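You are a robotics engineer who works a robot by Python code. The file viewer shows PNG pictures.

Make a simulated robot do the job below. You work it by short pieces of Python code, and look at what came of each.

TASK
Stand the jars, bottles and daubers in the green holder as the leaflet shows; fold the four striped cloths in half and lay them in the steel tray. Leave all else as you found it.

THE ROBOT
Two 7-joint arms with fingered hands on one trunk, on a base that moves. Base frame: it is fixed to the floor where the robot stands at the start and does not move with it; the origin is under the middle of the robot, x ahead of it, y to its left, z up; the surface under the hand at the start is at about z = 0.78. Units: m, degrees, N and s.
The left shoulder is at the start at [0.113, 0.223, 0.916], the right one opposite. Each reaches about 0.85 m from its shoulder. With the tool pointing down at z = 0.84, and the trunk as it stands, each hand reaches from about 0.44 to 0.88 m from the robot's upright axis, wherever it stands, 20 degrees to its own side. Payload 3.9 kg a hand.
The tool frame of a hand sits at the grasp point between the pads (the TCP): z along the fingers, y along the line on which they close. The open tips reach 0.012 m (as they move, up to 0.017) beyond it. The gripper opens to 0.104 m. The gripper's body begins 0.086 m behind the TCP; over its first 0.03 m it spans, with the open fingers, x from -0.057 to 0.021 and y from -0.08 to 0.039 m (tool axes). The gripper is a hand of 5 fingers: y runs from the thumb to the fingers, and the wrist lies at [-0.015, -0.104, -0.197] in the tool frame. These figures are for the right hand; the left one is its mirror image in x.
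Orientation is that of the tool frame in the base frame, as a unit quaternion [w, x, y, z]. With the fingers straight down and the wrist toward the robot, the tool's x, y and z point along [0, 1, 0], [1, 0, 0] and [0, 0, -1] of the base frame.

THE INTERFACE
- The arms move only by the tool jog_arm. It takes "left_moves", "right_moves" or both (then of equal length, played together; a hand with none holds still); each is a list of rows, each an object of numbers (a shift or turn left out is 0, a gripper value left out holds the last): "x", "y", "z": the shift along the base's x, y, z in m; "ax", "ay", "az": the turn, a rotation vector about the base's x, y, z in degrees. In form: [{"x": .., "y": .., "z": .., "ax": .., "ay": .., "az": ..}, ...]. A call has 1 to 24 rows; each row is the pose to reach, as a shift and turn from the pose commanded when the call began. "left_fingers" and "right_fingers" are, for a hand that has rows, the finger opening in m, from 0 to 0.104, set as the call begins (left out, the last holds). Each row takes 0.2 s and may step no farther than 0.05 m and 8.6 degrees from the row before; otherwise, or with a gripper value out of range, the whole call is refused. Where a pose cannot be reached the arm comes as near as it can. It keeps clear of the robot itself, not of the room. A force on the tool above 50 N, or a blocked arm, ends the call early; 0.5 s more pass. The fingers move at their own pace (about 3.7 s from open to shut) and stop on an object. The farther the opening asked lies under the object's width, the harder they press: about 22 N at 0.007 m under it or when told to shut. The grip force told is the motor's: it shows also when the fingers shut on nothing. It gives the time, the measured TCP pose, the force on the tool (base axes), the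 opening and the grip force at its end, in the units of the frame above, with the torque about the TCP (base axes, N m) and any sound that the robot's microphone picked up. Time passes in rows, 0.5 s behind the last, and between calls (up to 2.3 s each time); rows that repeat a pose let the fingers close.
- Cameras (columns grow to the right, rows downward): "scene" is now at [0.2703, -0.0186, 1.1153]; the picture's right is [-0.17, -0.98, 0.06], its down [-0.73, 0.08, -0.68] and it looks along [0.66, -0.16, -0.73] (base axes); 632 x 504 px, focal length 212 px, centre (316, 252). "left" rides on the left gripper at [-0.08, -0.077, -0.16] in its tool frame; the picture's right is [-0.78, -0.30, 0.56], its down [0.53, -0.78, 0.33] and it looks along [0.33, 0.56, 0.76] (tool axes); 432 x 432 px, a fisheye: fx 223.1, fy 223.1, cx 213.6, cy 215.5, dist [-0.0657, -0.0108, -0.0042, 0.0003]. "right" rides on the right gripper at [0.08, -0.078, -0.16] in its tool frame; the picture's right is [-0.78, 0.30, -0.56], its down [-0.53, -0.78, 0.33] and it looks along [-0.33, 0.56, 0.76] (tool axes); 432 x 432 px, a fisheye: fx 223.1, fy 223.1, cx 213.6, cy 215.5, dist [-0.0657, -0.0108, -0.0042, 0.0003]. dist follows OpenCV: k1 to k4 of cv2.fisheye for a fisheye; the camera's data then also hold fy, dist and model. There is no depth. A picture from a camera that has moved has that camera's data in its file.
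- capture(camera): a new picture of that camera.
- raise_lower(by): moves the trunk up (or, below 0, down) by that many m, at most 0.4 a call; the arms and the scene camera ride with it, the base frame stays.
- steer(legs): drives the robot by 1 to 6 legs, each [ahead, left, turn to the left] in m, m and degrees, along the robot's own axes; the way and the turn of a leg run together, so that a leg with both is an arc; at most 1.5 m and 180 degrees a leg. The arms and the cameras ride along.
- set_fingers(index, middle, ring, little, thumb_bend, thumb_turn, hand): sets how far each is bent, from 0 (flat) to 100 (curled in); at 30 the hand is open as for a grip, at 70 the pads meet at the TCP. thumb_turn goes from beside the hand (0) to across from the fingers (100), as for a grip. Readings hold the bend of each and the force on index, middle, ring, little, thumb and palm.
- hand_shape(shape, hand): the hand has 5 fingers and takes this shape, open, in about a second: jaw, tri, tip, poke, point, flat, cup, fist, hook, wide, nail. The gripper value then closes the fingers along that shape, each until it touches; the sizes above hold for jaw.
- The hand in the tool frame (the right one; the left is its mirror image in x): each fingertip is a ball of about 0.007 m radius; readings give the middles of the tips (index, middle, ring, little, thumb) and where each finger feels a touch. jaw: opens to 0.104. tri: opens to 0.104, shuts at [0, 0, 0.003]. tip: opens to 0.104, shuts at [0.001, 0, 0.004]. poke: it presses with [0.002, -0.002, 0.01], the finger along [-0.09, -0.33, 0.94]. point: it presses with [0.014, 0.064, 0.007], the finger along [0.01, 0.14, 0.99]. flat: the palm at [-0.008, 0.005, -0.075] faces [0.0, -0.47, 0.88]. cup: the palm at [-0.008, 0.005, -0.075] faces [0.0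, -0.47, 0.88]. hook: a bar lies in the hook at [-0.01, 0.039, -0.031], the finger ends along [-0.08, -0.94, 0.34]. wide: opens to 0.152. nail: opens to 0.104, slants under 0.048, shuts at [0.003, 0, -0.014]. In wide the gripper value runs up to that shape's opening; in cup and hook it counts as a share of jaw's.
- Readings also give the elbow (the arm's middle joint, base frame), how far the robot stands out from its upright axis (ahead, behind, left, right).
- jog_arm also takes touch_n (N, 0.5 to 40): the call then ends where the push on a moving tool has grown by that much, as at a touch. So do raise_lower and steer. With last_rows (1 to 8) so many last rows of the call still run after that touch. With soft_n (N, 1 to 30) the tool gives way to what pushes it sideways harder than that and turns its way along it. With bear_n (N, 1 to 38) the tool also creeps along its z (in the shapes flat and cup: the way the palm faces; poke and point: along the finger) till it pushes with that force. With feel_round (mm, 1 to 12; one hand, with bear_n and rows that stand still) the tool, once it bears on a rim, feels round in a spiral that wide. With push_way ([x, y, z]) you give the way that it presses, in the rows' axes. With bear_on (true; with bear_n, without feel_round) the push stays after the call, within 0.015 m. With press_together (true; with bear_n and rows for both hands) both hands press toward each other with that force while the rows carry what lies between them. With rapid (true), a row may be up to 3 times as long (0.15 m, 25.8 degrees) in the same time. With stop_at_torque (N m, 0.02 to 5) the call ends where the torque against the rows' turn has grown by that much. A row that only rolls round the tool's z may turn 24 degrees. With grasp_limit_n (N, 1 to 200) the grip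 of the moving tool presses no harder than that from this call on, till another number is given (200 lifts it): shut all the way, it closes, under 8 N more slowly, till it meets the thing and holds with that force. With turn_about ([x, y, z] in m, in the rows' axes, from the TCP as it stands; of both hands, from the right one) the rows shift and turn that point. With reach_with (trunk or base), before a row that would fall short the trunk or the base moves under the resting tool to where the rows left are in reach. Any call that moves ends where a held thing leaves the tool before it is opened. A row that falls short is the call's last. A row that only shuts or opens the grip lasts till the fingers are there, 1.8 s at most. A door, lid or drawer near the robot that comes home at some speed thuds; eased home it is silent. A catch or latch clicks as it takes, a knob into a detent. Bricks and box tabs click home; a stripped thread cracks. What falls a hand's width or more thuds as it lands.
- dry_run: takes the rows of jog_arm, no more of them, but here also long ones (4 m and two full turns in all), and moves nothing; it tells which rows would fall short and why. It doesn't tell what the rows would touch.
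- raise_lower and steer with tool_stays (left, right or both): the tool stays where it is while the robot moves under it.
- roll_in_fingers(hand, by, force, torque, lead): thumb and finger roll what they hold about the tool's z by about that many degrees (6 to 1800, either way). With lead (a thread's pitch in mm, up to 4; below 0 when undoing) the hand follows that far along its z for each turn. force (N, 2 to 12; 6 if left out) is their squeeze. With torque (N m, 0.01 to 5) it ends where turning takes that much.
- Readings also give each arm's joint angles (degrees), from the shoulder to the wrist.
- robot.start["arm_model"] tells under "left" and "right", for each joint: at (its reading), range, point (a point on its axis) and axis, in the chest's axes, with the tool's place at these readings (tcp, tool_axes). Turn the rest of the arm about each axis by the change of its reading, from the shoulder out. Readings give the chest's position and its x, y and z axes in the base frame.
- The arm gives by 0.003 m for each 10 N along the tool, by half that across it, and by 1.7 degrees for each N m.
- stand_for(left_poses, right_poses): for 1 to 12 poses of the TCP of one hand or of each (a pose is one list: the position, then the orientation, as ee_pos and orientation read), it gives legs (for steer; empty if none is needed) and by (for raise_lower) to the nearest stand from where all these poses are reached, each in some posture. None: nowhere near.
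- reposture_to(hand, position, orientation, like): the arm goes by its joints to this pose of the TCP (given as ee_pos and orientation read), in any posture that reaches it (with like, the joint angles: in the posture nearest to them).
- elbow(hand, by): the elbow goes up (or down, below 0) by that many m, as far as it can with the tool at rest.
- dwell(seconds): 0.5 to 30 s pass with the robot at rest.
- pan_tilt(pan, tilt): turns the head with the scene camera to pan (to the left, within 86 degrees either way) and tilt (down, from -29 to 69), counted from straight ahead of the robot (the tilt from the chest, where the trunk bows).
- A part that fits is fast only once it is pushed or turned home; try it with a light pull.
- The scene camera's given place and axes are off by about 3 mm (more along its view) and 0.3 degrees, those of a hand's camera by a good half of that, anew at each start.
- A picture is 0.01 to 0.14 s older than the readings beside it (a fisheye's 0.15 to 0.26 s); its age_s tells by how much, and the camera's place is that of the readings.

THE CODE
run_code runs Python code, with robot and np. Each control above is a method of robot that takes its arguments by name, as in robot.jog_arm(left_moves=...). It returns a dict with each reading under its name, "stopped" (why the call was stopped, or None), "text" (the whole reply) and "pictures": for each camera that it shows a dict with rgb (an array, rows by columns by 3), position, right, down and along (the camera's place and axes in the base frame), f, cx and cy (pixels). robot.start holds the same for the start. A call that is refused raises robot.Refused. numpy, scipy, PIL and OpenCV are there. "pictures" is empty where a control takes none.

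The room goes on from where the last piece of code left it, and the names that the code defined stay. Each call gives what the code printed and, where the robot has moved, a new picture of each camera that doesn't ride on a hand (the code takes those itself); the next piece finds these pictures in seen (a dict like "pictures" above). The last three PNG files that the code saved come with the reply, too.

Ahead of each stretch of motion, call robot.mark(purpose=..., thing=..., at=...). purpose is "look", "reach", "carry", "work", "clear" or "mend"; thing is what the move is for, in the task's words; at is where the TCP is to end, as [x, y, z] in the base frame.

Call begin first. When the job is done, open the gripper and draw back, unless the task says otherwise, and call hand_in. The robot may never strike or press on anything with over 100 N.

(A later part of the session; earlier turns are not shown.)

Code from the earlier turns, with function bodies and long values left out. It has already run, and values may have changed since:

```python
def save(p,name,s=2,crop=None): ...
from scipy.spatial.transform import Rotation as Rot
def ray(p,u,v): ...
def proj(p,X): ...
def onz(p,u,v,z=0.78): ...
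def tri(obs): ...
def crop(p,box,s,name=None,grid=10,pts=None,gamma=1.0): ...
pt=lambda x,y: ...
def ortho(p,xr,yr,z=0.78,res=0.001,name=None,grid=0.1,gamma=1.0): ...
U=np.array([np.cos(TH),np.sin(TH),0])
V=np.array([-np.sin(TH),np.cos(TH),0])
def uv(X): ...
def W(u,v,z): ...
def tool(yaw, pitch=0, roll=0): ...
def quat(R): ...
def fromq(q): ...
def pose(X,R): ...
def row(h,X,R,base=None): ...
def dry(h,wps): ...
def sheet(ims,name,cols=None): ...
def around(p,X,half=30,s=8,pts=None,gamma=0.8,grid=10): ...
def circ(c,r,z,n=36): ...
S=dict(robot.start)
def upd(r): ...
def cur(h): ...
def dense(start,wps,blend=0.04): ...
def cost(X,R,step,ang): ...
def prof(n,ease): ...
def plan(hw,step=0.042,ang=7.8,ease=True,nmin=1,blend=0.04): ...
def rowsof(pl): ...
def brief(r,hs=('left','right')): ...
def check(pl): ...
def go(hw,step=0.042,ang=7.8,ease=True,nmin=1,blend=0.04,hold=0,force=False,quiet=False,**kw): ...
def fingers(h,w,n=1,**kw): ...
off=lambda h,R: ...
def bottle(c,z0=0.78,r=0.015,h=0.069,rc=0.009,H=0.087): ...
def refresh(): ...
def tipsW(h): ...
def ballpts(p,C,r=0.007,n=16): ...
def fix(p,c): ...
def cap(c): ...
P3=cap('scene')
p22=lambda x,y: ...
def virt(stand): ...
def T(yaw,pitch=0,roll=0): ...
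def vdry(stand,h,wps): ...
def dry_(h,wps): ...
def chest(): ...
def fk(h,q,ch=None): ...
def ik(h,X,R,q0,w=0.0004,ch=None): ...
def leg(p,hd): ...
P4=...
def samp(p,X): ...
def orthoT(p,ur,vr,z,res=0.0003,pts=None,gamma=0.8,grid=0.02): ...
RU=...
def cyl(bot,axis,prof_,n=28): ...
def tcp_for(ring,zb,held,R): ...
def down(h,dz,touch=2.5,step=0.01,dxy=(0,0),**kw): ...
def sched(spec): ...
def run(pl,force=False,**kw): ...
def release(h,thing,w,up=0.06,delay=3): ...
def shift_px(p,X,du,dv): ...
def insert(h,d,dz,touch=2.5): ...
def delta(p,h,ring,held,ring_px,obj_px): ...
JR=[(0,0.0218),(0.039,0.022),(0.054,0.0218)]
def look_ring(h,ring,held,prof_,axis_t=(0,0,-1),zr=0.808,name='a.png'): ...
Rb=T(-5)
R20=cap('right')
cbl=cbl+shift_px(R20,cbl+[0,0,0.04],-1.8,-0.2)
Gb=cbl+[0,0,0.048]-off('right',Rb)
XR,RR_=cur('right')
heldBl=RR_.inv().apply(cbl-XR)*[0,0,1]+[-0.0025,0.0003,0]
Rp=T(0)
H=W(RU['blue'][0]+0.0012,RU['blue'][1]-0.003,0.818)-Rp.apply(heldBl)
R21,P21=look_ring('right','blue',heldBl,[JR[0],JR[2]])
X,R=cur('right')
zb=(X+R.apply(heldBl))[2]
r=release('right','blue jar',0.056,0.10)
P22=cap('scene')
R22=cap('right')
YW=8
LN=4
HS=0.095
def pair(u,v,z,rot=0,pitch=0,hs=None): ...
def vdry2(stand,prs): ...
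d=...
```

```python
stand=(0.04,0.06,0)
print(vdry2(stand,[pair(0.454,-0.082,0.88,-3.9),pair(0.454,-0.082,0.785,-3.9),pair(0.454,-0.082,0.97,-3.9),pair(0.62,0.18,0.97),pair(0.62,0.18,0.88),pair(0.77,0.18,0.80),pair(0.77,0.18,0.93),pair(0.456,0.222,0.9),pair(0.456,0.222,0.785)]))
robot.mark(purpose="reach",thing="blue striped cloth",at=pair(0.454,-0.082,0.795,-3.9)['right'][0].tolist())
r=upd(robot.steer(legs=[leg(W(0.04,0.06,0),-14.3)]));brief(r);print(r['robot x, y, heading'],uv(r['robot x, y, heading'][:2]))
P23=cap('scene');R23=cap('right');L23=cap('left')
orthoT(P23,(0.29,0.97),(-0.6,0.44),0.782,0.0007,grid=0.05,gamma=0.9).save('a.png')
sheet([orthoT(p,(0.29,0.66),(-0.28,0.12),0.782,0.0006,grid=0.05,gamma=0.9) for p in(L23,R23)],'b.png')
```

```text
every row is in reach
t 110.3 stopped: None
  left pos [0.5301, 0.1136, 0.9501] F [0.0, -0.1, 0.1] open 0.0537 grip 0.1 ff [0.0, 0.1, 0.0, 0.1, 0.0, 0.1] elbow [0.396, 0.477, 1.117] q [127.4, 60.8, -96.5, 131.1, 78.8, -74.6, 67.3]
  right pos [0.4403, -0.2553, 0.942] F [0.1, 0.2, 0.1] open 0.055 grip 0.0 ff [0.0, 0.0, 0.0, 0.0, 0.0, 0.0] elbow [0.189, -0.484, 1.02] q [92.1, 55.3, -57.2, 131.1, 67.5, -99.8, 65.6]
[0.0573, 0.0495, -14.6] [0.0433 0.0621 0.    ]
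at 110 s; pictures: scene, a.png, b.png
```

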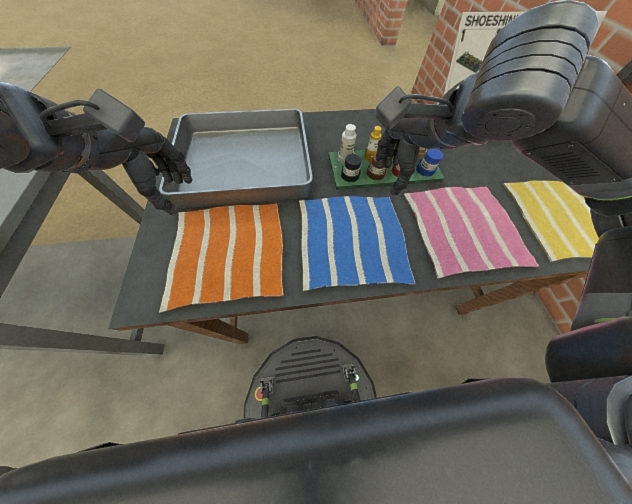

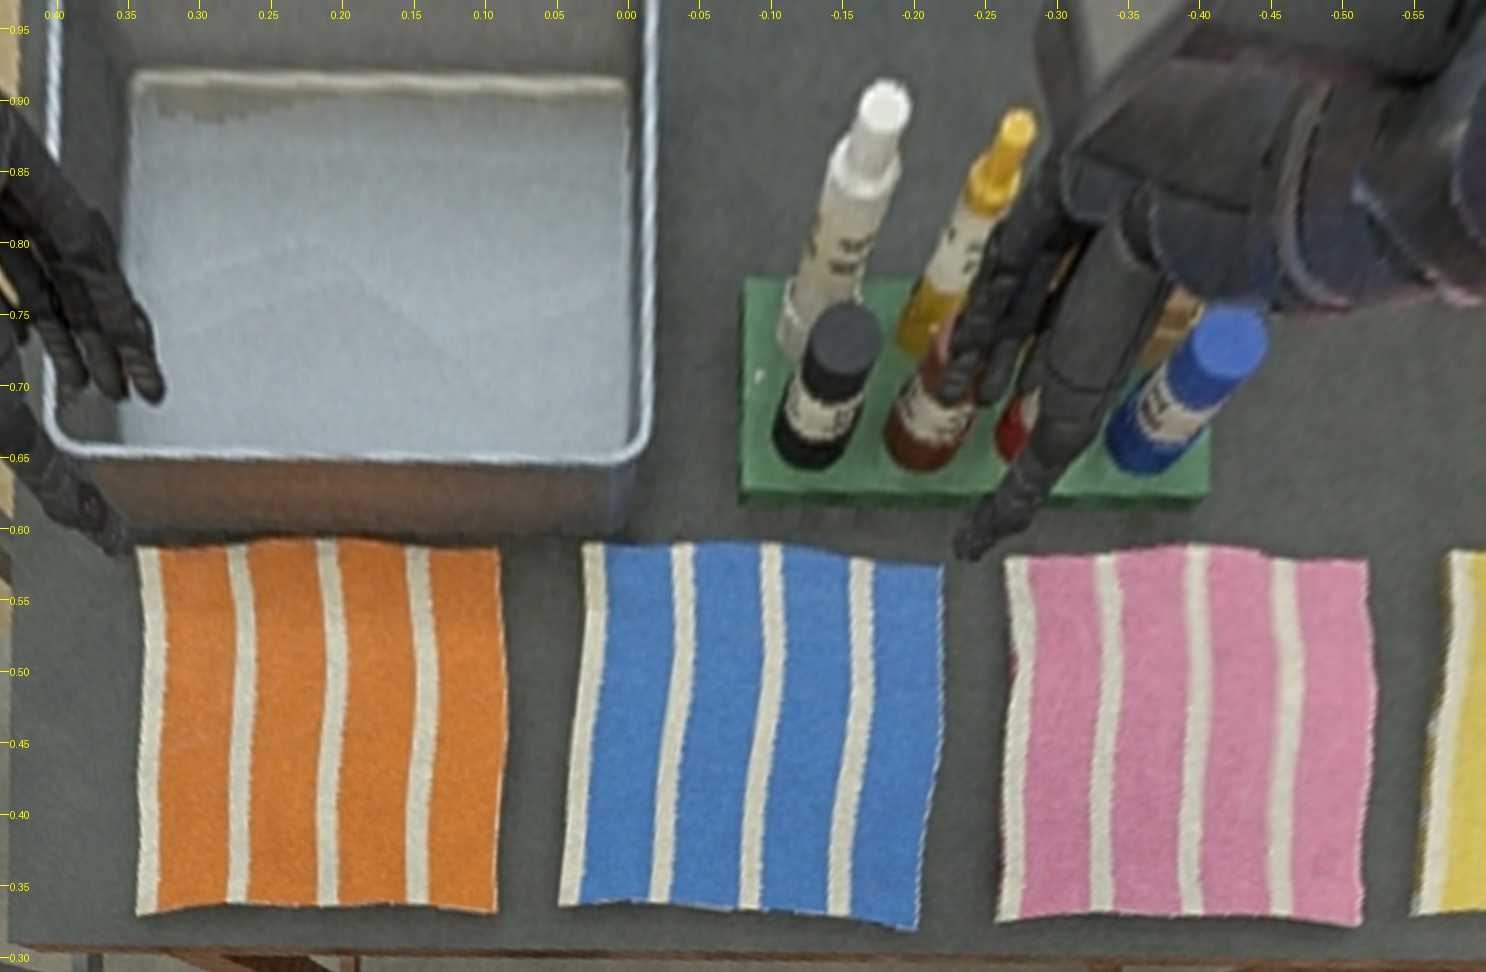

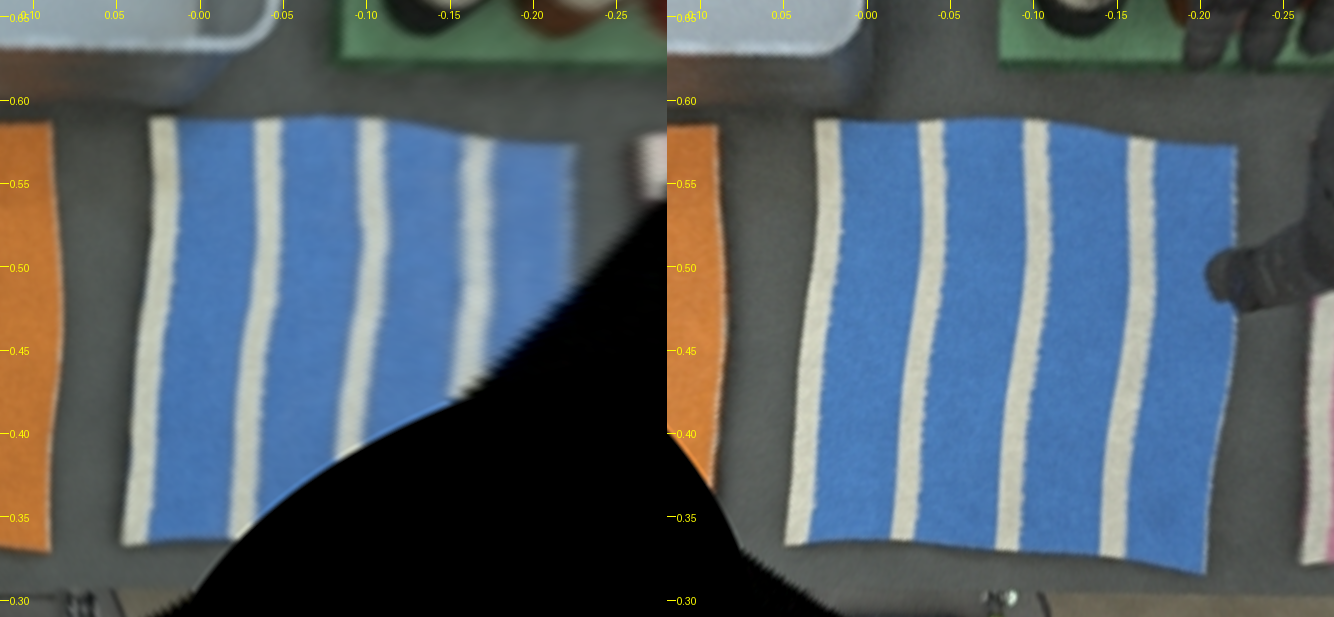

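```python
def two(prs,blends=None,**kw):
    return sched({h:dict(wps=[(p[h][0],p[h][1])+((blends[i],) if blends else ()) for i,p in enumerate(prs)],**kw) for h in('left','right')})
def sync(prs,blends=None,step=0.04,nmin=1,delay=0,hold=0):
    pl=plan({h:[(p[h][0],p[h][1])+((blends[i],) if blends else ()) for i,p in enumerate(prs)] for h in('left','right')},step=step,nmin=nmin)
    return {h:[cur(h)]*delay+pl[h]+[pl[h][-1]]*hold for h in pl}
cB=(0.455,-0.0915,-4.2)
g=pair(cB[0],cB[1],0.799,cB[2])
robot.mark(purpose="reach",thing="blue striped cloth",at=(g['right'][0]-[0,0,0.006]).tolist())
r=run(two([pair(cB[0],cB[1],0.86,cB[2]),g],[0.045,0]),left_fingers=0.056,right_fingers=0.056)
r=upd(robot.jog_arm(left_moves=[{}]*6,right_moves=[{}]*6,bear_n=6));brief(r)
print(r['left_fingertips'],r['right_fingertips'])
def three(name='a.png',c=(90,130,330,370)):
    P=cap('scene');L=cap('left');R=cap('right')
    sheet([crop(L,(130,130,370,370),3.2,grid=0,gamma=0.8),crop(R,(62,130,302,370),3.2,grid=0,gamma=0.8)],name);return P,L,R
P24,L24,R24=three()
```

```text
t 113.2 stopped: None
  left pos [0.4486, -0.111, 0.7988] F [0.0, 0.0, 0.1] open 0.0558 grip 0.1 ff [0.0, 0.0, 0.0, 0.0, 0.1, 0.1] elbow [0.497, 0.223, 1.081] q [109.1, 13.2, -106.2, 120.4, 51.3, -76.2, 106.0]
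  right pos [0.3885, -0.2911, 0.7989] F [-0.4, 0.1, 0.1] open 0.055 grip 0.0 ff [0.0, 0.0, 0.1, 0.0, 0.0, 0.0] elbow [0.059, -0.507, 0.994] q [65.5, 76.9, -62.9, 140.4, 49.2, -69.2, 64.3]
   left joints allow a turn about the tool's z of : [60.0, -90.0]
   right joints allow a turn about the tool's z of : [100.0, -230.0]
t 115.0 stopped: None
  left pos [0.4489, -0.1116, 0.7943] F [0.4, 0.2, 4.9] open 0.0555 grip 0.0 ff [0.0, 0.1, 0.0, 0.0, 0.0, 0.0] elbow [0.498, 0.222, 1.077] q [108.4, 13.0, -106.7, 120.1, 50.2, -76.2, 106.2]
  right pos [0.3888, -0.2913, 0.7938] F [-1.5, -1.0, 6.2] open 0.0558 grip 0.1 ff [0.0, 0.0, 0.0, 0.0, 0.1, 0.0] elbow [0.059, -0.507, 0.992] q [64.6, 76.7, -63.3, 140.1, 47.6, -68.5, 64.6]
   left_mean force : [0.22, 0.71, 4.15]
   right_mean force : [-0.93, -0.79, 3.99]
   left joints allow a turn about the tool's z of : [60.0, -90.0]
   right joints allow a turn about the tool's z of : [100.0, -230.0]
[[-0.0058, 0.0349, 0.0027], [0.0115, 0.0349, 0.0045], [0.0284, 0.0351, 0.0009], [0.0429, 0.0376, -0.0125], [0.0002, -0.036, 0.0014]] [[0.0063, 0.0349, 0.0036], [-0.0116, 0.0356, 0.0019], [-0.0278, 0.0359, 0.0011], [-0.0438, 0.0366, -0.0119], [0.0004, -0.0362, 0.0032]]
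at 115 s; pictures: scene, a.png
```

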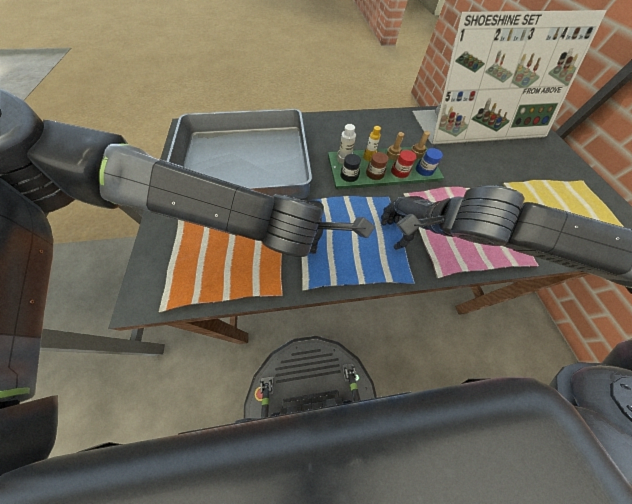

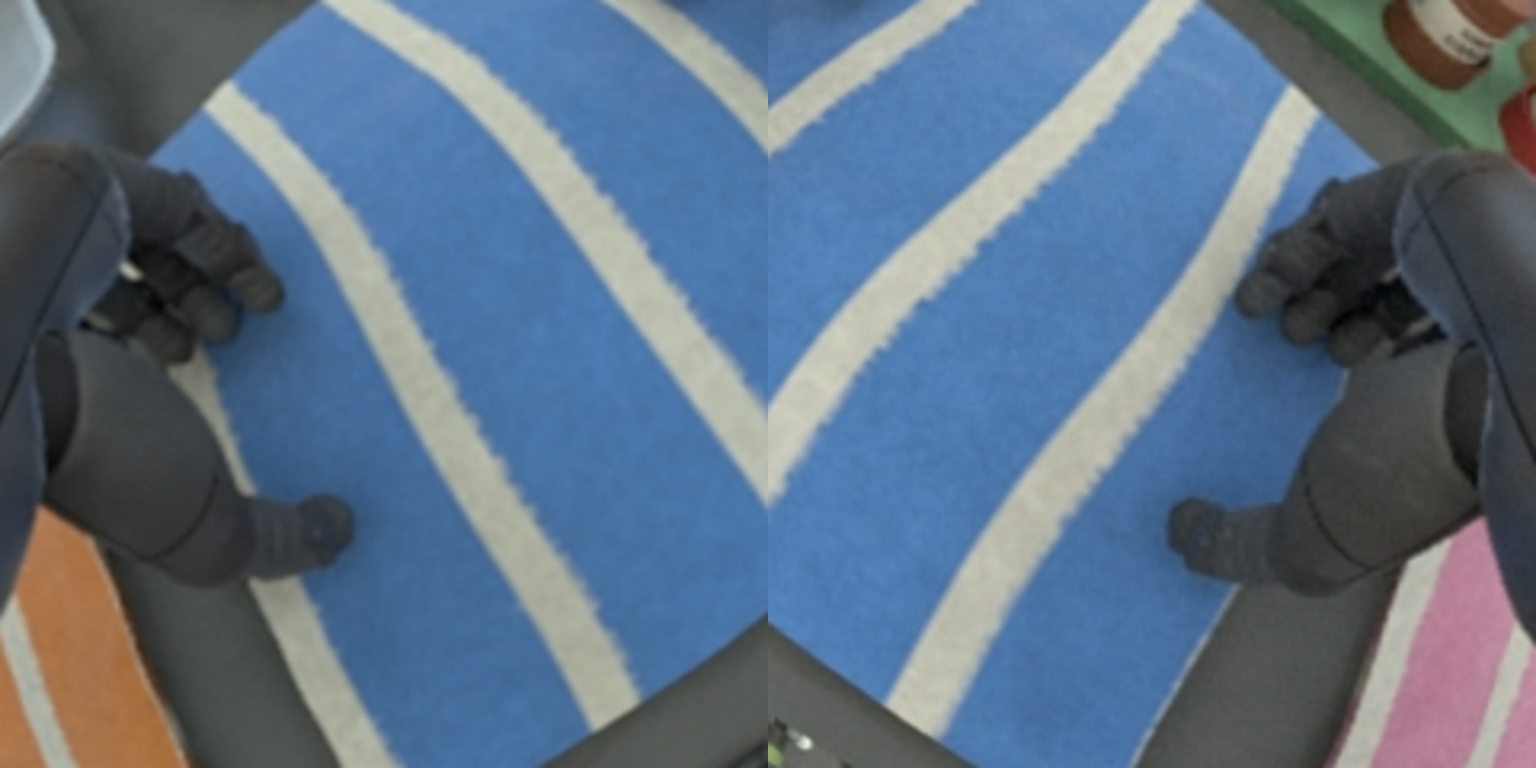

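```python
def cop(h):
    X,R=cur(h);F=R.inv().apply(S[h+'_contact_force']);M=R.inv().apply(S[h+'_ft_torque'])
    z=0.01;return F.round(1),np.array([(z*F[0]-M[1])/F[2],(M[0]+z*F[1])/F[2]]).round(3)
for h in('left','right'): print(h,S[h+'_ft_torque'],cop(h),tipsW(h)[:,2].round(4))
```

```text
left [-0.03, -0.16, -0.03] (array([ 0. ,  0.3, -4.9]), array([0.009, 0.031])) [0.7922 0.7892 0.7916 0.804  0.7927]
right [-0.09, -0.13, -0.02] (array([-0.8, -1.3, -6.3]), array([-0.009,  0.025])) [0.7907 0.7911 0.7907 0.8025 0.7906]
at 115 s; pictures: none, as the robot has not moved
```

```python
def tiprow(h,deg):
    X,R=cur(h);ax=R.apply([1,0,0]);a=-ax*deg
    return dict(ax=float(a[0]),ay=float(a[1]),az=float(a[2]))
robot.mark(purpose="work",thing="blue striped cloth",at=list(S['right_ee_pos']))
r=upd(robot.jog_arm(left_moves=[tiprow('left',2.2)]*4,right_moves=[tiprow('right',1.8)]*4,bear_n=7));brief(r)
for h in('left','right'): print(h,cop(h),tipsW(h)[:,2].round(4))
```

```text
t 116.3 stopped: None
  left pos [0.4487, -0.1111, 0.7942] F [0.0, 0.9, 7.4] open 0.0555 grip 0.2 ff [0.1, 0.0, 0.1, 0.0, 0.0, 0.1] elbow [0.498, 0.221, 1.076] q [108.2, 12.8, -107.1, 121.0, 48.3, -77.0, 107.3]
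  right pos [0.388, -0.2915, 0.7946] F [-1.3, -0.7, 5.6] open 0.0573 grip 0.0 ff [0.0, 0.0, 0.0, 0.0, 0.0, 0.1] elbow [0.056, -0.507, 0.993] q [63.9, 77.4, -63.4, 141.1, 45.4, -67.9, 65.6]
   left_mean force : [0.11, 0.5, 7.28]
   right_mean force : [-1.36, -1.3, 7.81]
   left joints allow a turn about the tool's z of : [60.0, -90.0]
   right joints allow a turn about the tool's z of : [100.0, -230.0]
left (array([ 0.3, -0.2, -7.4]), array([ 0.001, -0.024])) [0.7917 0.7901 0.7926 0.805  0.7905]
right (array([-0.5, -1. , -5.7]), array([-0.005, -0.019])) [0.7924 0.7908 0.7925 0.8044 0.7898]
at 116 s; pictures: scene
```

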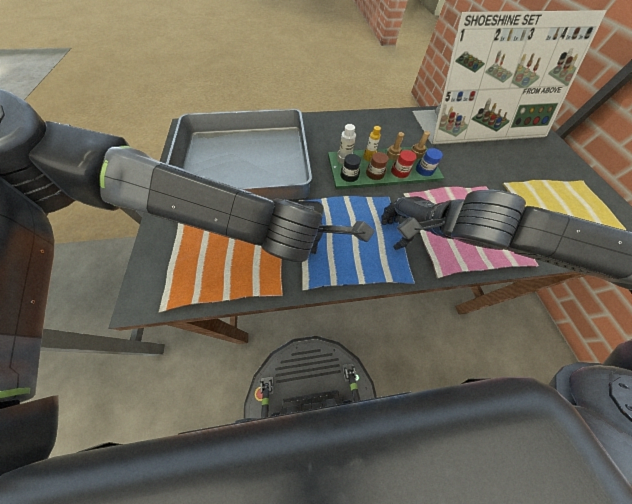

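```python
r=upd(robot.jog_arm(left_moves=[tiprow('left',-0.9)]*12,right_moves=[tiprow('right',-0.75)]*12,bear_n=7,left_fingers=0.0,right_fingers=0.0,grasp_limit_n=20));brief(r)
for h in('left','right'): print(h,cop(h),tipsW(h)[:,2].round(4),S[h+'_fingertips'])
P25,L25,R25=three()
orthoT(P25,(0.29,0.66),(-0.28,0.12),0.782,0.0005,grid=0.05,gamma=0.9).save('b.png')
```

```text
t 119.3 stopped: None
  left pos [0.4499, -0.112, 0.7926] F [0.9, -2.3, 3.4] open 0.01 grip 20.1 ff [0.1, 0.0, 0.0, 0.1, 0.0, 0.0] elbow [0.498, 0.221, 1.075] q [108.0, 12.8, -107.1, 120.6, 48.5, -76.7, 107.0]
  right pos [0.3899, -0.2908, 0.793] F [0.4, 0.3, 6.2] open 0.018 grip 19.8 ff [0.1, 0.1, 0.0, 0.0, 0.0, 0.0] elbow [0.058, -0.507, 0.991] q [63.9, 77.0, -63.4, 140.8, 45.5, -67.9, 65.6]
   left_mean force : [0.62, -0.66, 5.96]
   right_mean force : [0.13, -0.41, 6.6]
   left joints allow a turn about the tool's z of : [60.0, -90.0]
   right joints allow a turn about the tool's z of : [100.0, -230.0]
left (array([-1.9,  1.9, -3.2]), array([0.017, 0.008])) [0.7905 0.7906 0.79   0.8013 0.7925] [[-0.0061, -0.0042, 0.0024], [0.0108, 0.0147, 0.0017], [0.0279, 0.0035, 0.0008], [0.0427, 0.0048, -0.0115], [0.001, -0.0096, -0.0002]]
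right (array([ 0.8,  0.5, -6.1]), array([-0.005,  0.003])) [0.7896 0.7893 0.7912 0.8024 0.7914] [[0.0059, -0.0022, 0.0038], [-0.0112, 0.0259, 0.0035], [-0.0285, 0.0101, 0.0], [-0.0433, 0.0126, -0.0122], [-0.0004, -0.0163, 0.0012]]
at 120 s; pictures: scene, a.png, b.png
```

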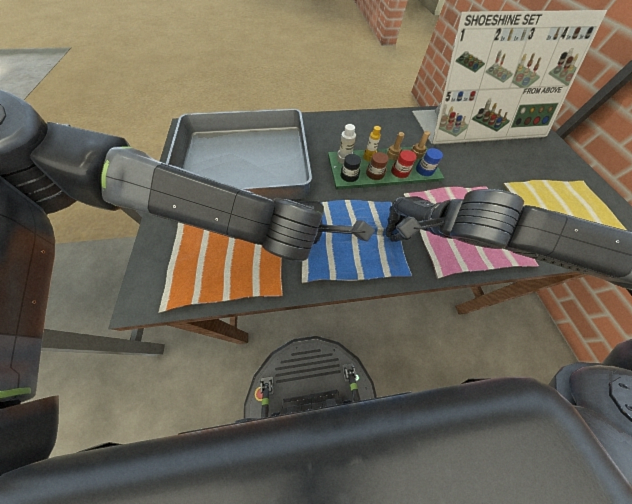

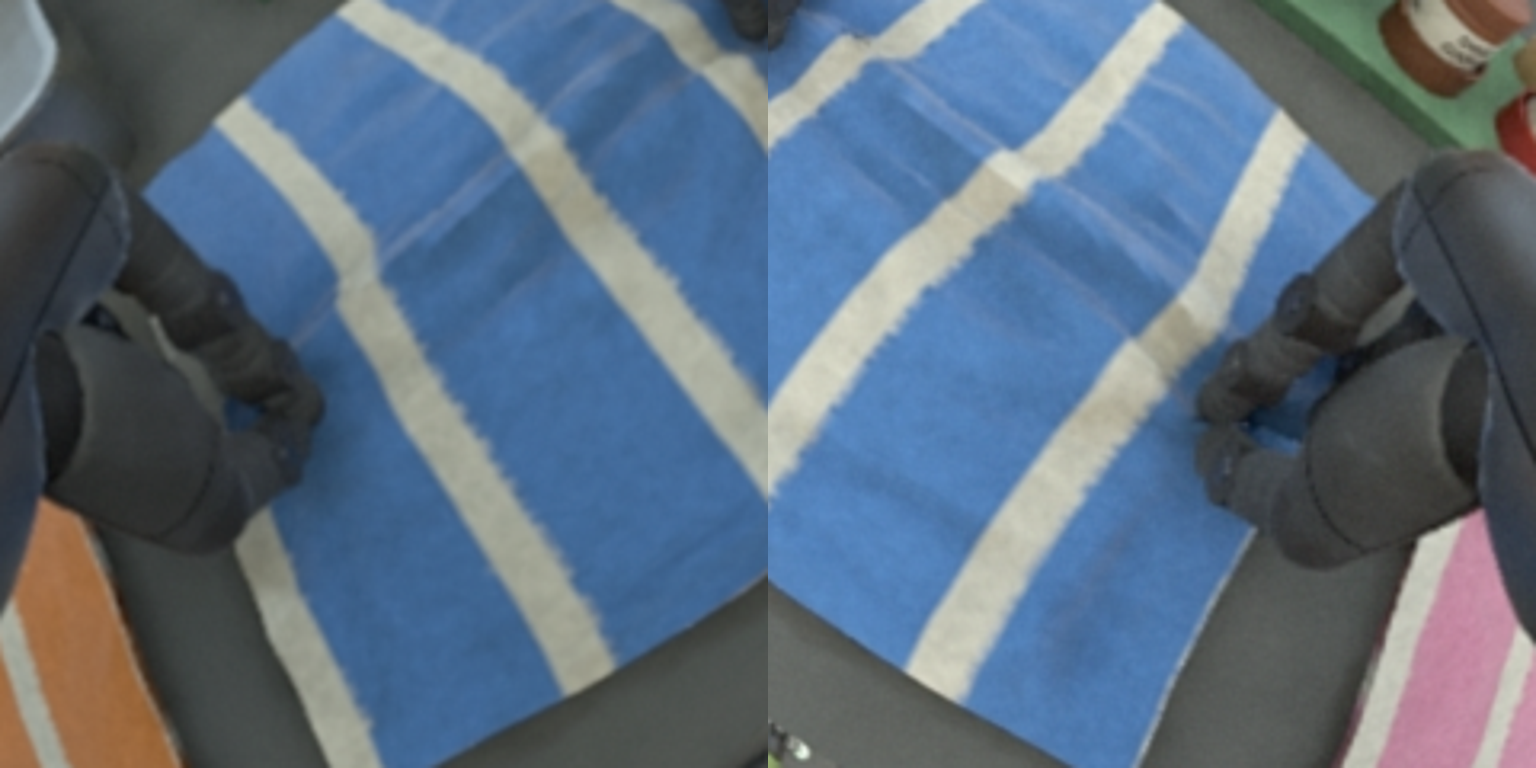

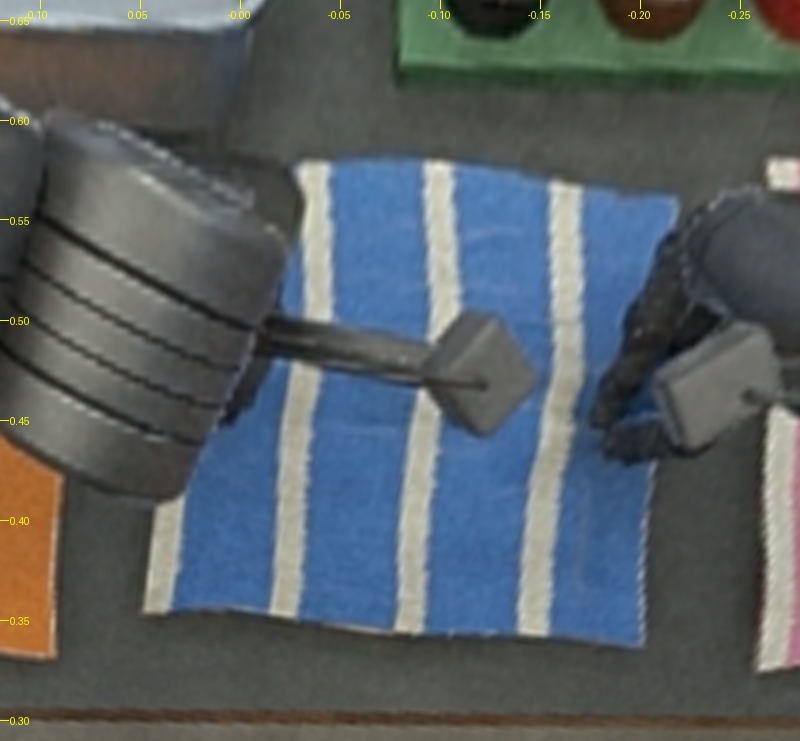

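```python
robot.mark(purpose="work",thing="blue striped cloth",at=(np.array(S['right_ee_pos'])+[0,0,0.17]).tolist())
rows=[dict(z=z) for z in(0.001,0.002,0.004,0.008,0.014,0.022,0.032,0.042)]
r=upd(robot.jog_arm(left_moves=rows,right_moves=rows));brief(r)
for h in('left','right'): print(h,S[h+'_fingertips'])
P26,L26,R26=three()
sheet([crop(L26,(0,0,432,432),1.8,grid=0),crop(R26,(0,0,432,432),1.8,grid=0)],'b.png')
```

```text
t 121.6 stopped: stopped in row 8 (left hand): the held thing left the tool; the commanded pose is now the measured one
  left pos [0.449, -0.1113, 0.8229] F [-0.1, 0.1, -0.1] open 0.0 grip 0.1 ff [0.0, 0.0, 0.0, 0.0, 0.1, 0.1] elbow [0.496, 0.227, 1.092] q [110.8, 13.7, -103.4, 121.4, 53.5, -78.2, 104.7]
  right pos [0.3889, -0.2907, 0.8233] F [-0.3, 0.0, 0.1] open 0.002 grip 0.1 ff [0.0, 0.1, 0.1, 0.0, 0.1, 0.0] elbow [0.059, -0.508, 0.999] q [67.8, 77.3, -60.0, 141.7, 52.6, -71.7, 63.8]
   left joints allow a turn about the tool's z of : [60.0, -90.0]
   right joints allow a turn about the tool's z of : [100.0, -230.0]
   stopped in row 8 (left hand) : the held thing left the tool; the commanded pose is now the measured one
left [[-0.0061, 0.0, 0.0031], [0.0114, 0.009, 0.0042], [0.0285, 0.001, -0.0002], [0.0432, 0.0033, -0.0124], [0.0031, -0.0077, 0.0021]]
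right [[0.0062, -0.0013, 0.003], [-0.0111, 0.0135, 0.0043], [-0.0278, 0.0001, 0.0012], [-0.0431, 0.0018, -0.0121], [-0.0047, -0.0034, 0.0009]]
at 122 s; pictures: scene, a.png, b.png
```

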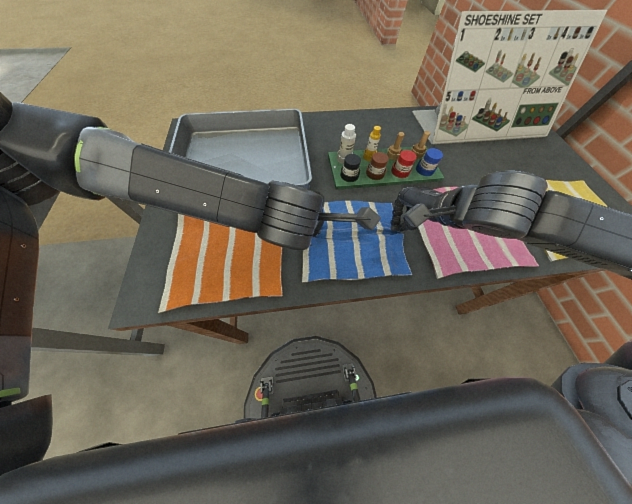

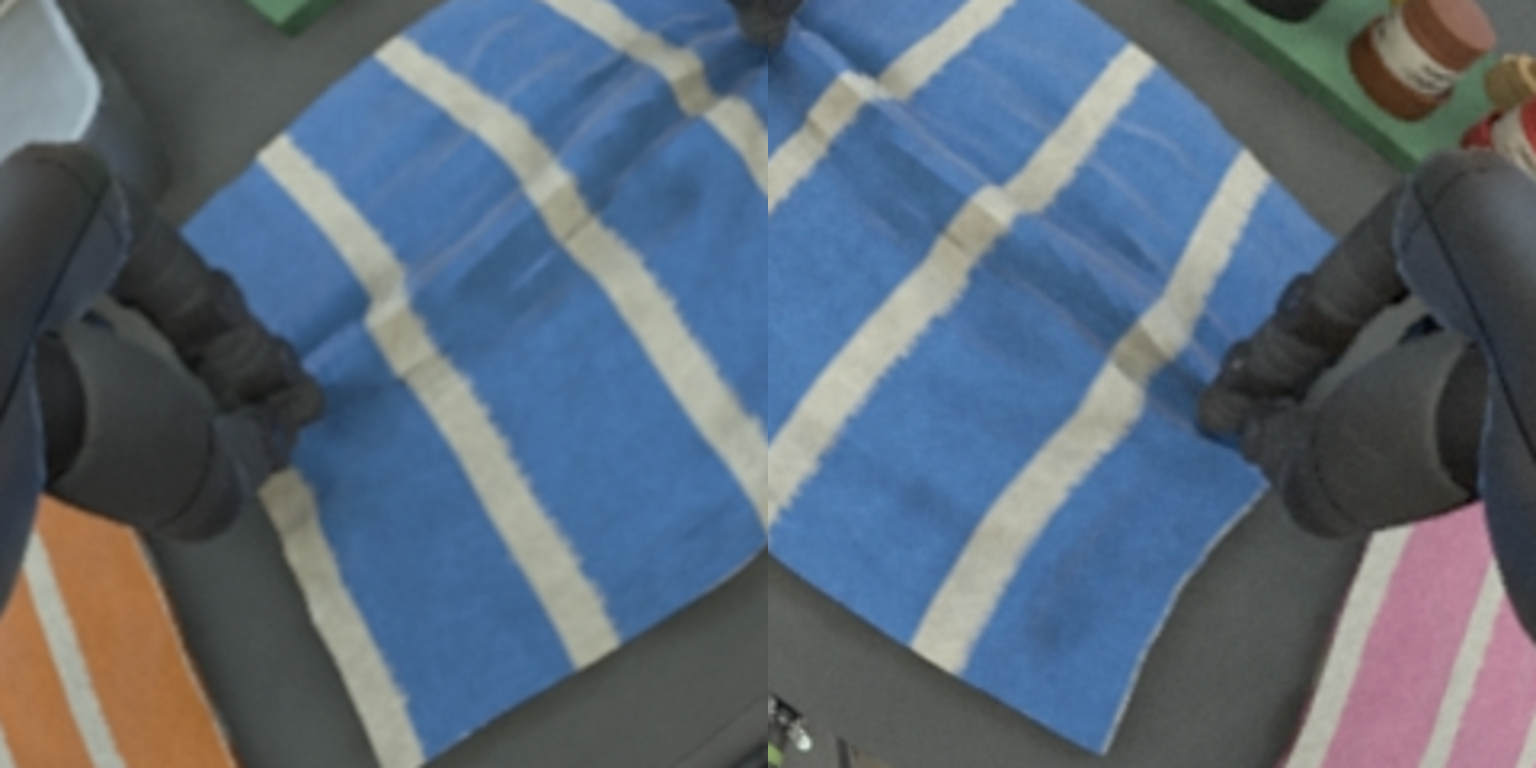

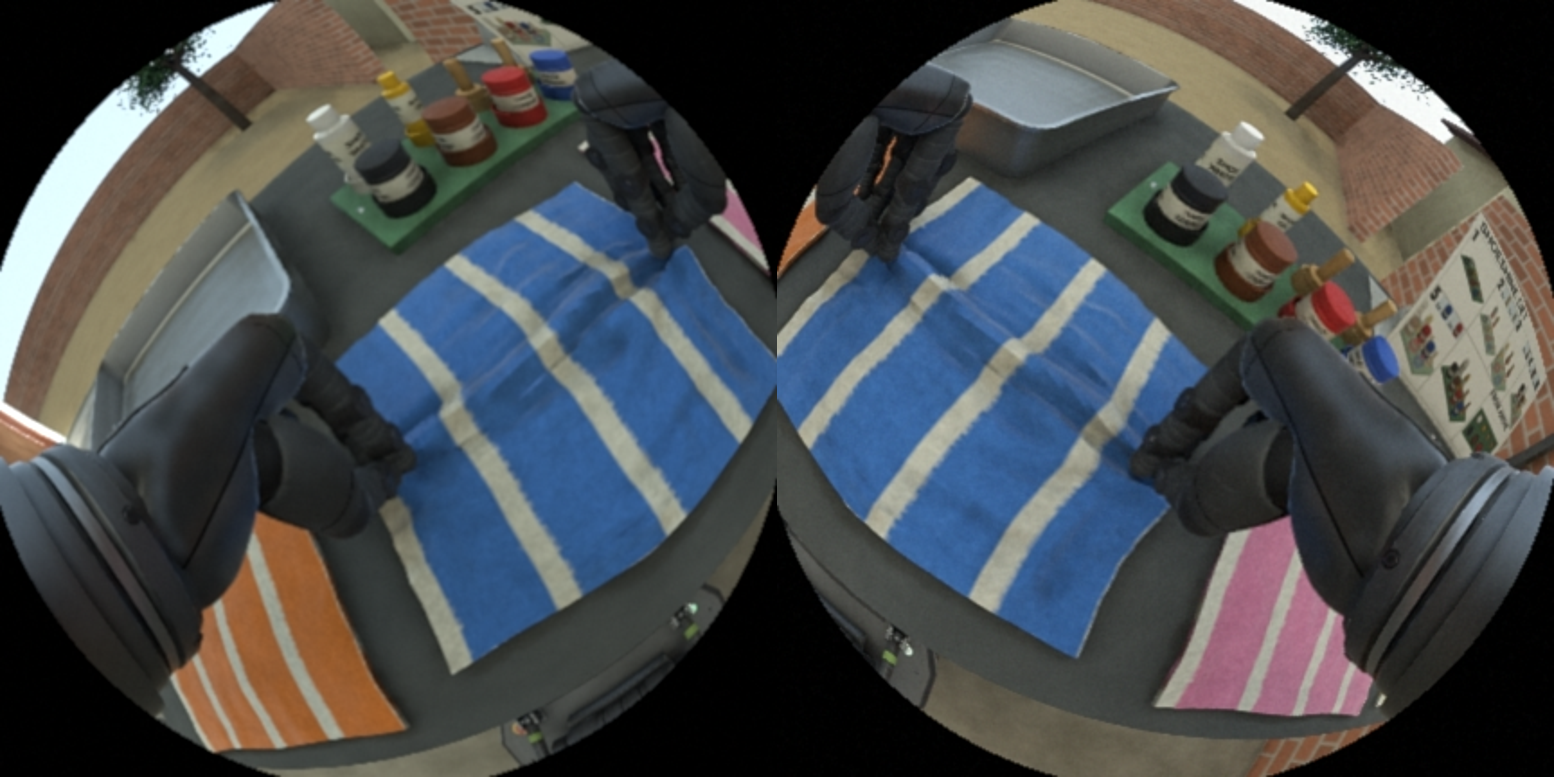

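```python
for a,b in [((250,225),(90,156)),((302.5,192),(132.5,193.5)),((345,156),(184,231))]:
    X,e=tri([(L26,*a),(R26,*b)]);print(uv(X),e)
L26=cap('left');R26=cap('right')
sheet([around(L26,cur('right')[0],45,9,gamma=0.6),around(R26,cur('left')[0],45,9,gamma=0.6),around(L26,cur('left')[0],45,9,gamma=0.6),around(R26,cur('right')[0],45,9,gamma=0.6)],'a.png',2)
```

```text
[ 0.4772 -0.0345  0.7985] [array([0.1, 0.1]), array([ 0.1, -0.1])]
[ 0.4718 -0.0966  0.7919] [array([-1.7, -2.3]), array([-1.8,  2.2])]
[ 0.4656 -0.1597  0.7965] [array([-2.4, -3.6]), array([-3. ,  3.4])]
at 122 s; pictures: a.png
```

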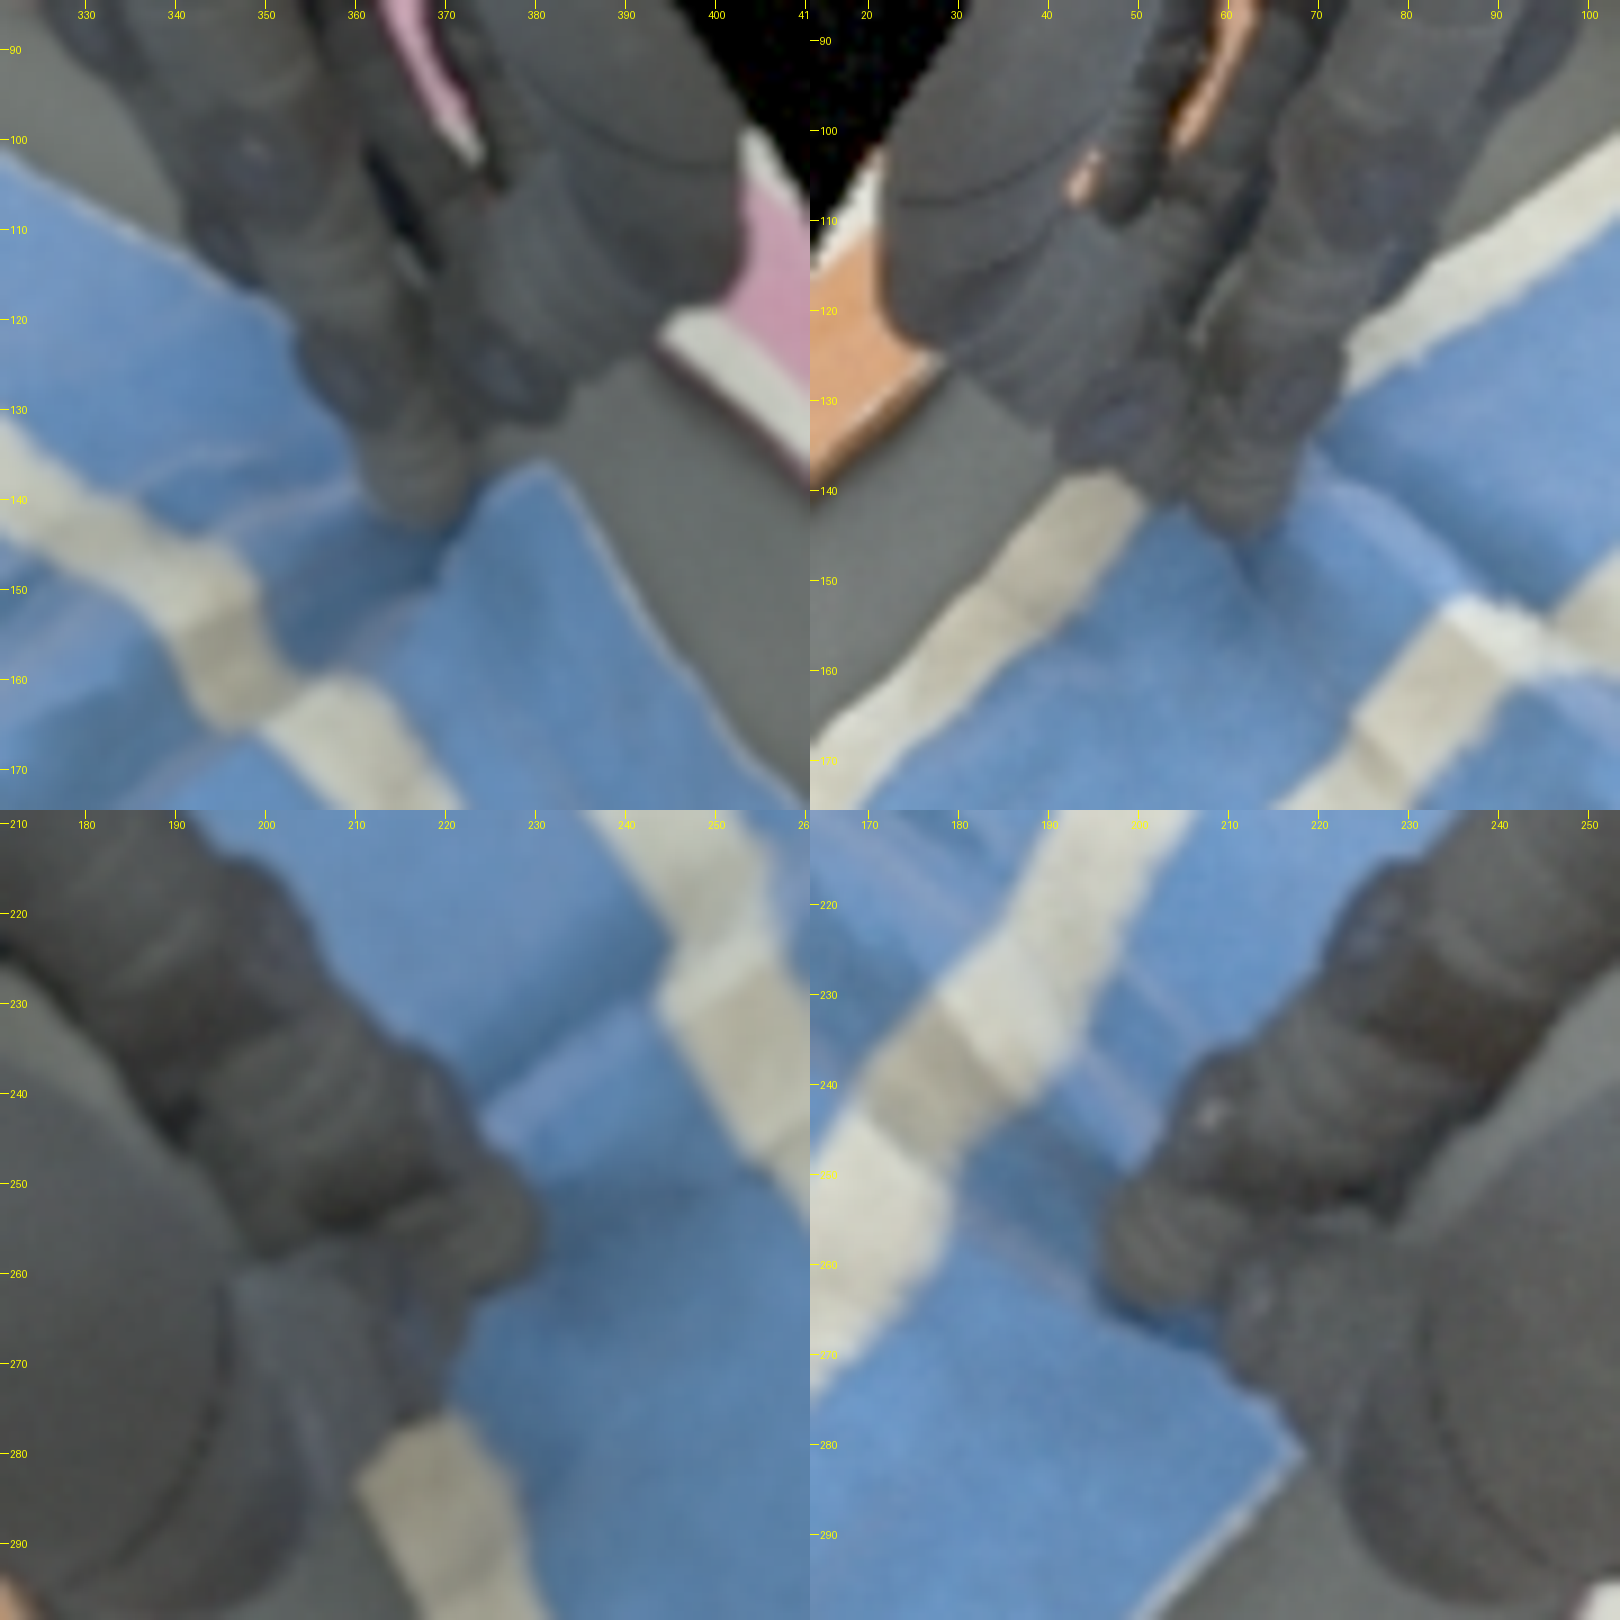

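```python
robot.mark(purpose="mend",thing="blue striped cloth",at=(np.array(S['right_ee_pos'])-[0,0,0.03]).tolist())
for h in('left','right'):
    r=upd(robot.hand_shape(shape='tip',hand=h));print(r['stopped'],r[h+'_opening'],r[h+'_fingertips'],r[h+'_bend'])
P27,L27,R27=cap('scene'),cap('left'),cap('right')
sheet([orthoT(p,(0.29,0.66),(-0.28,0.12),0.782,0.0006,grid=0.05,gamma=0.9) for p in(L27,R27)]+[crop(p,(0,0,432,432),1.42,grid=0) for p in(L27,R27)],'b.png',2)
```

```text
None 0.0938 [[-0.0012, 0.055, 0.004], [0.0083, -0.0044, -0.0462], [0.0252, -0.0082, -0.0526], [0.0364, -0.0094, -0.0568], [0.0, -0.0558, 0.0035]] [32.0, 92.0, 94.0, 93.0, 35.0, 99.0]
None 0.0978 [[0.0038, 0.0571, 0.0026], [-0.01, -0.0032, -0.0429], [-0.0255, -0.0084, -0.0535], [-0.0357, -0.0082, -0.059], [-0.0018, -0.0573, 0.002]] [32.0, 90.0, 94.0, 94.0, 34.0, 99.0]
at 124 s; pictures: scene, b.png
```

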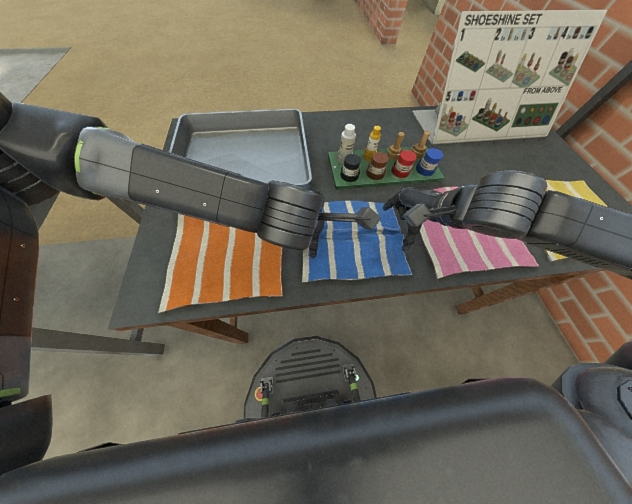

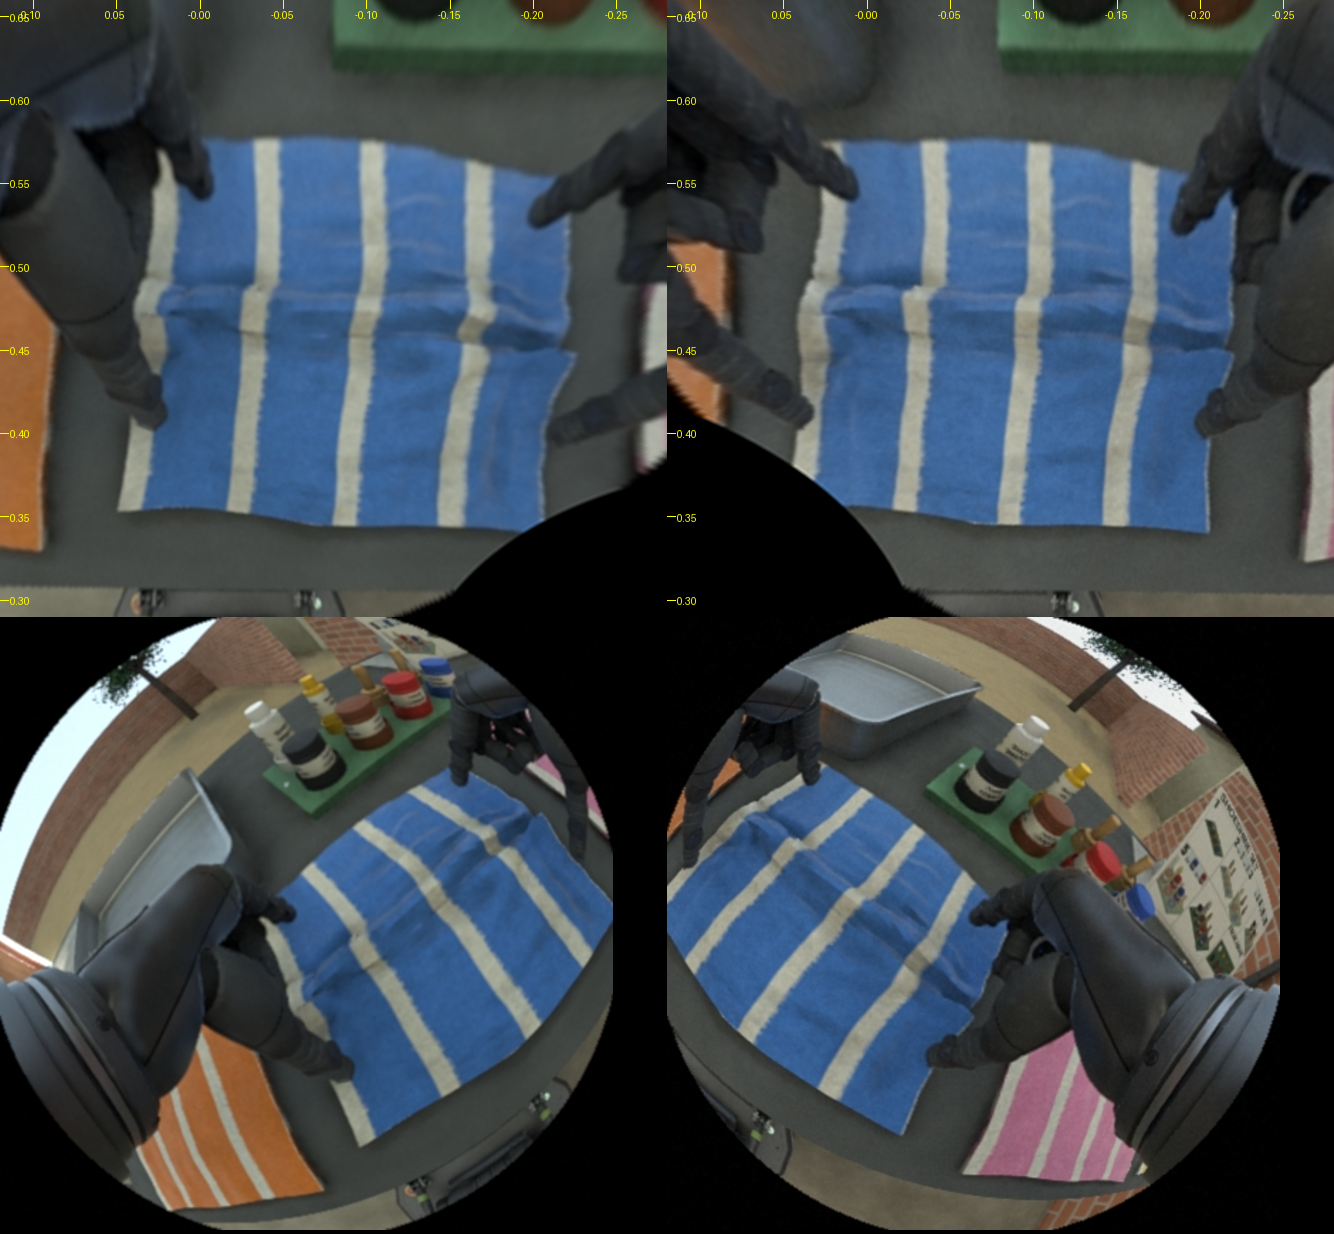

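```python
HS=0.099
cB=(0.458,-0.0905,-4.5)
g=pair(cB[0],cB[1],0.798,cB[2],0.8)
robot.mark(purpose="mend",thing="blue striped cloth",at=(g['right'][0]-[0,0,0.005]).tolist())
r=run(sync([g],nmin=7),left_fingers=0.056,right_fingers=0.056)
r=upd(robot.jog_arm(left_moves=[{}]*6,right_moves=[{}]*6,bear_n=7));brief(r)
for h in('left','right'): print(h,cop(h),tipsW(h)[[0,4],2].round(4),S[h+'_fingertips'][0],S[h+'_fingertips'][4])
def cross(name='a.png'):
    P,L,R=cap('scene'),cap('left'),cap('right')
    sheet([around(L,cur('right')[0],55,7,gamma=0.65,grid=0),around(R,cur('left')[0],55,7,gamma=0.65,grid=0),around(L,cur('left')[0],70,5.5,gamma=0.65,grid=0),around(R,cur('right')[0],70,5.5,gamma=0.65,grid=0)],name,2);return P,L,R
P28,L28,R28=cross()
```

```text
t 125.4 stopped: None
  left pos [0.4535, -0.1069, 0.7984] F [0.0, 0.1, 0.0] open 0.054 grip 0.0 ff [0.1, 0.0, 0.0, 0.0, 0.0, 0.0] elbow [0.498, 0.23, 1.075] q [108.0, 14.4, -105.6, 120.8, 50.1, -76.9, 104.9]
  right pos [0.3896, -0.2942, 0.7983] F [-0.2, 0.3, 0.1] open 0.0553 grip 0.1 ff [0.1, 0.0, 0.0, 0.0, 0.0, 0.1] elbow [0.055, -0.507, 0.994] q [64.0, 77.6, -62.1, 140.6, 47.5, -68.1, 64.5]
   left joints allow a turn about the tool's z of : [60.0, -90.0]
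   right joints allow a turn about the tool's z of : [100.0, -230.0]
t 127.2 stopped: None
  left pos [0.4531, -0.1076, 0.794] F [0.6, 0.7, 8.8] open 0.0575 grip 0.1 ff [0.0, 0.1, 0.0, 0.0, 0.0, 0.0] elbow [0.499, 0.229, 1.0709] q [107.3, 14.2, -105.9, 120.4, 49.4, -76.7, 104.9]
  right pos [0.3895, -0.2936, 0.7933] F [-0.8, -0.4, 7.4] open 0.0555 grip 0.0 ff [0.1, 0.0, 0.1, 0.0, 0.0, 0.1] elbow [0.056, -0.507, 0.992] q [63.3, 77.2, -62.5, 140.1, 46.6, -67.7, 64.5]
   left_mean force : [0.3, 0.39, 5.42]
   right_mean force : [-0.56, -0.34, 5.36]
   left joints allow a turn about the tool's z of : [60.0, -90.0]
   right joints allow a turn about the tool's z of : [100.0, -230.0]
left (array([ 0.3,  0.3, -8.8]), array([ 0.004, -0.025])) [0.7905 0.7908] [0.0, 0.0339, 0.0038] [0.0002, -0.0359, 0.0028]
right (array([-0. , -0.6, -7.4]), array([-0.004, -0.03 ])) [0.7916 0.7894] [-0.0008, 0.0354, 0.0021] [-0.0009, -0.0356, 0.0034]
at 127 s; pictures: scene, a.png
```

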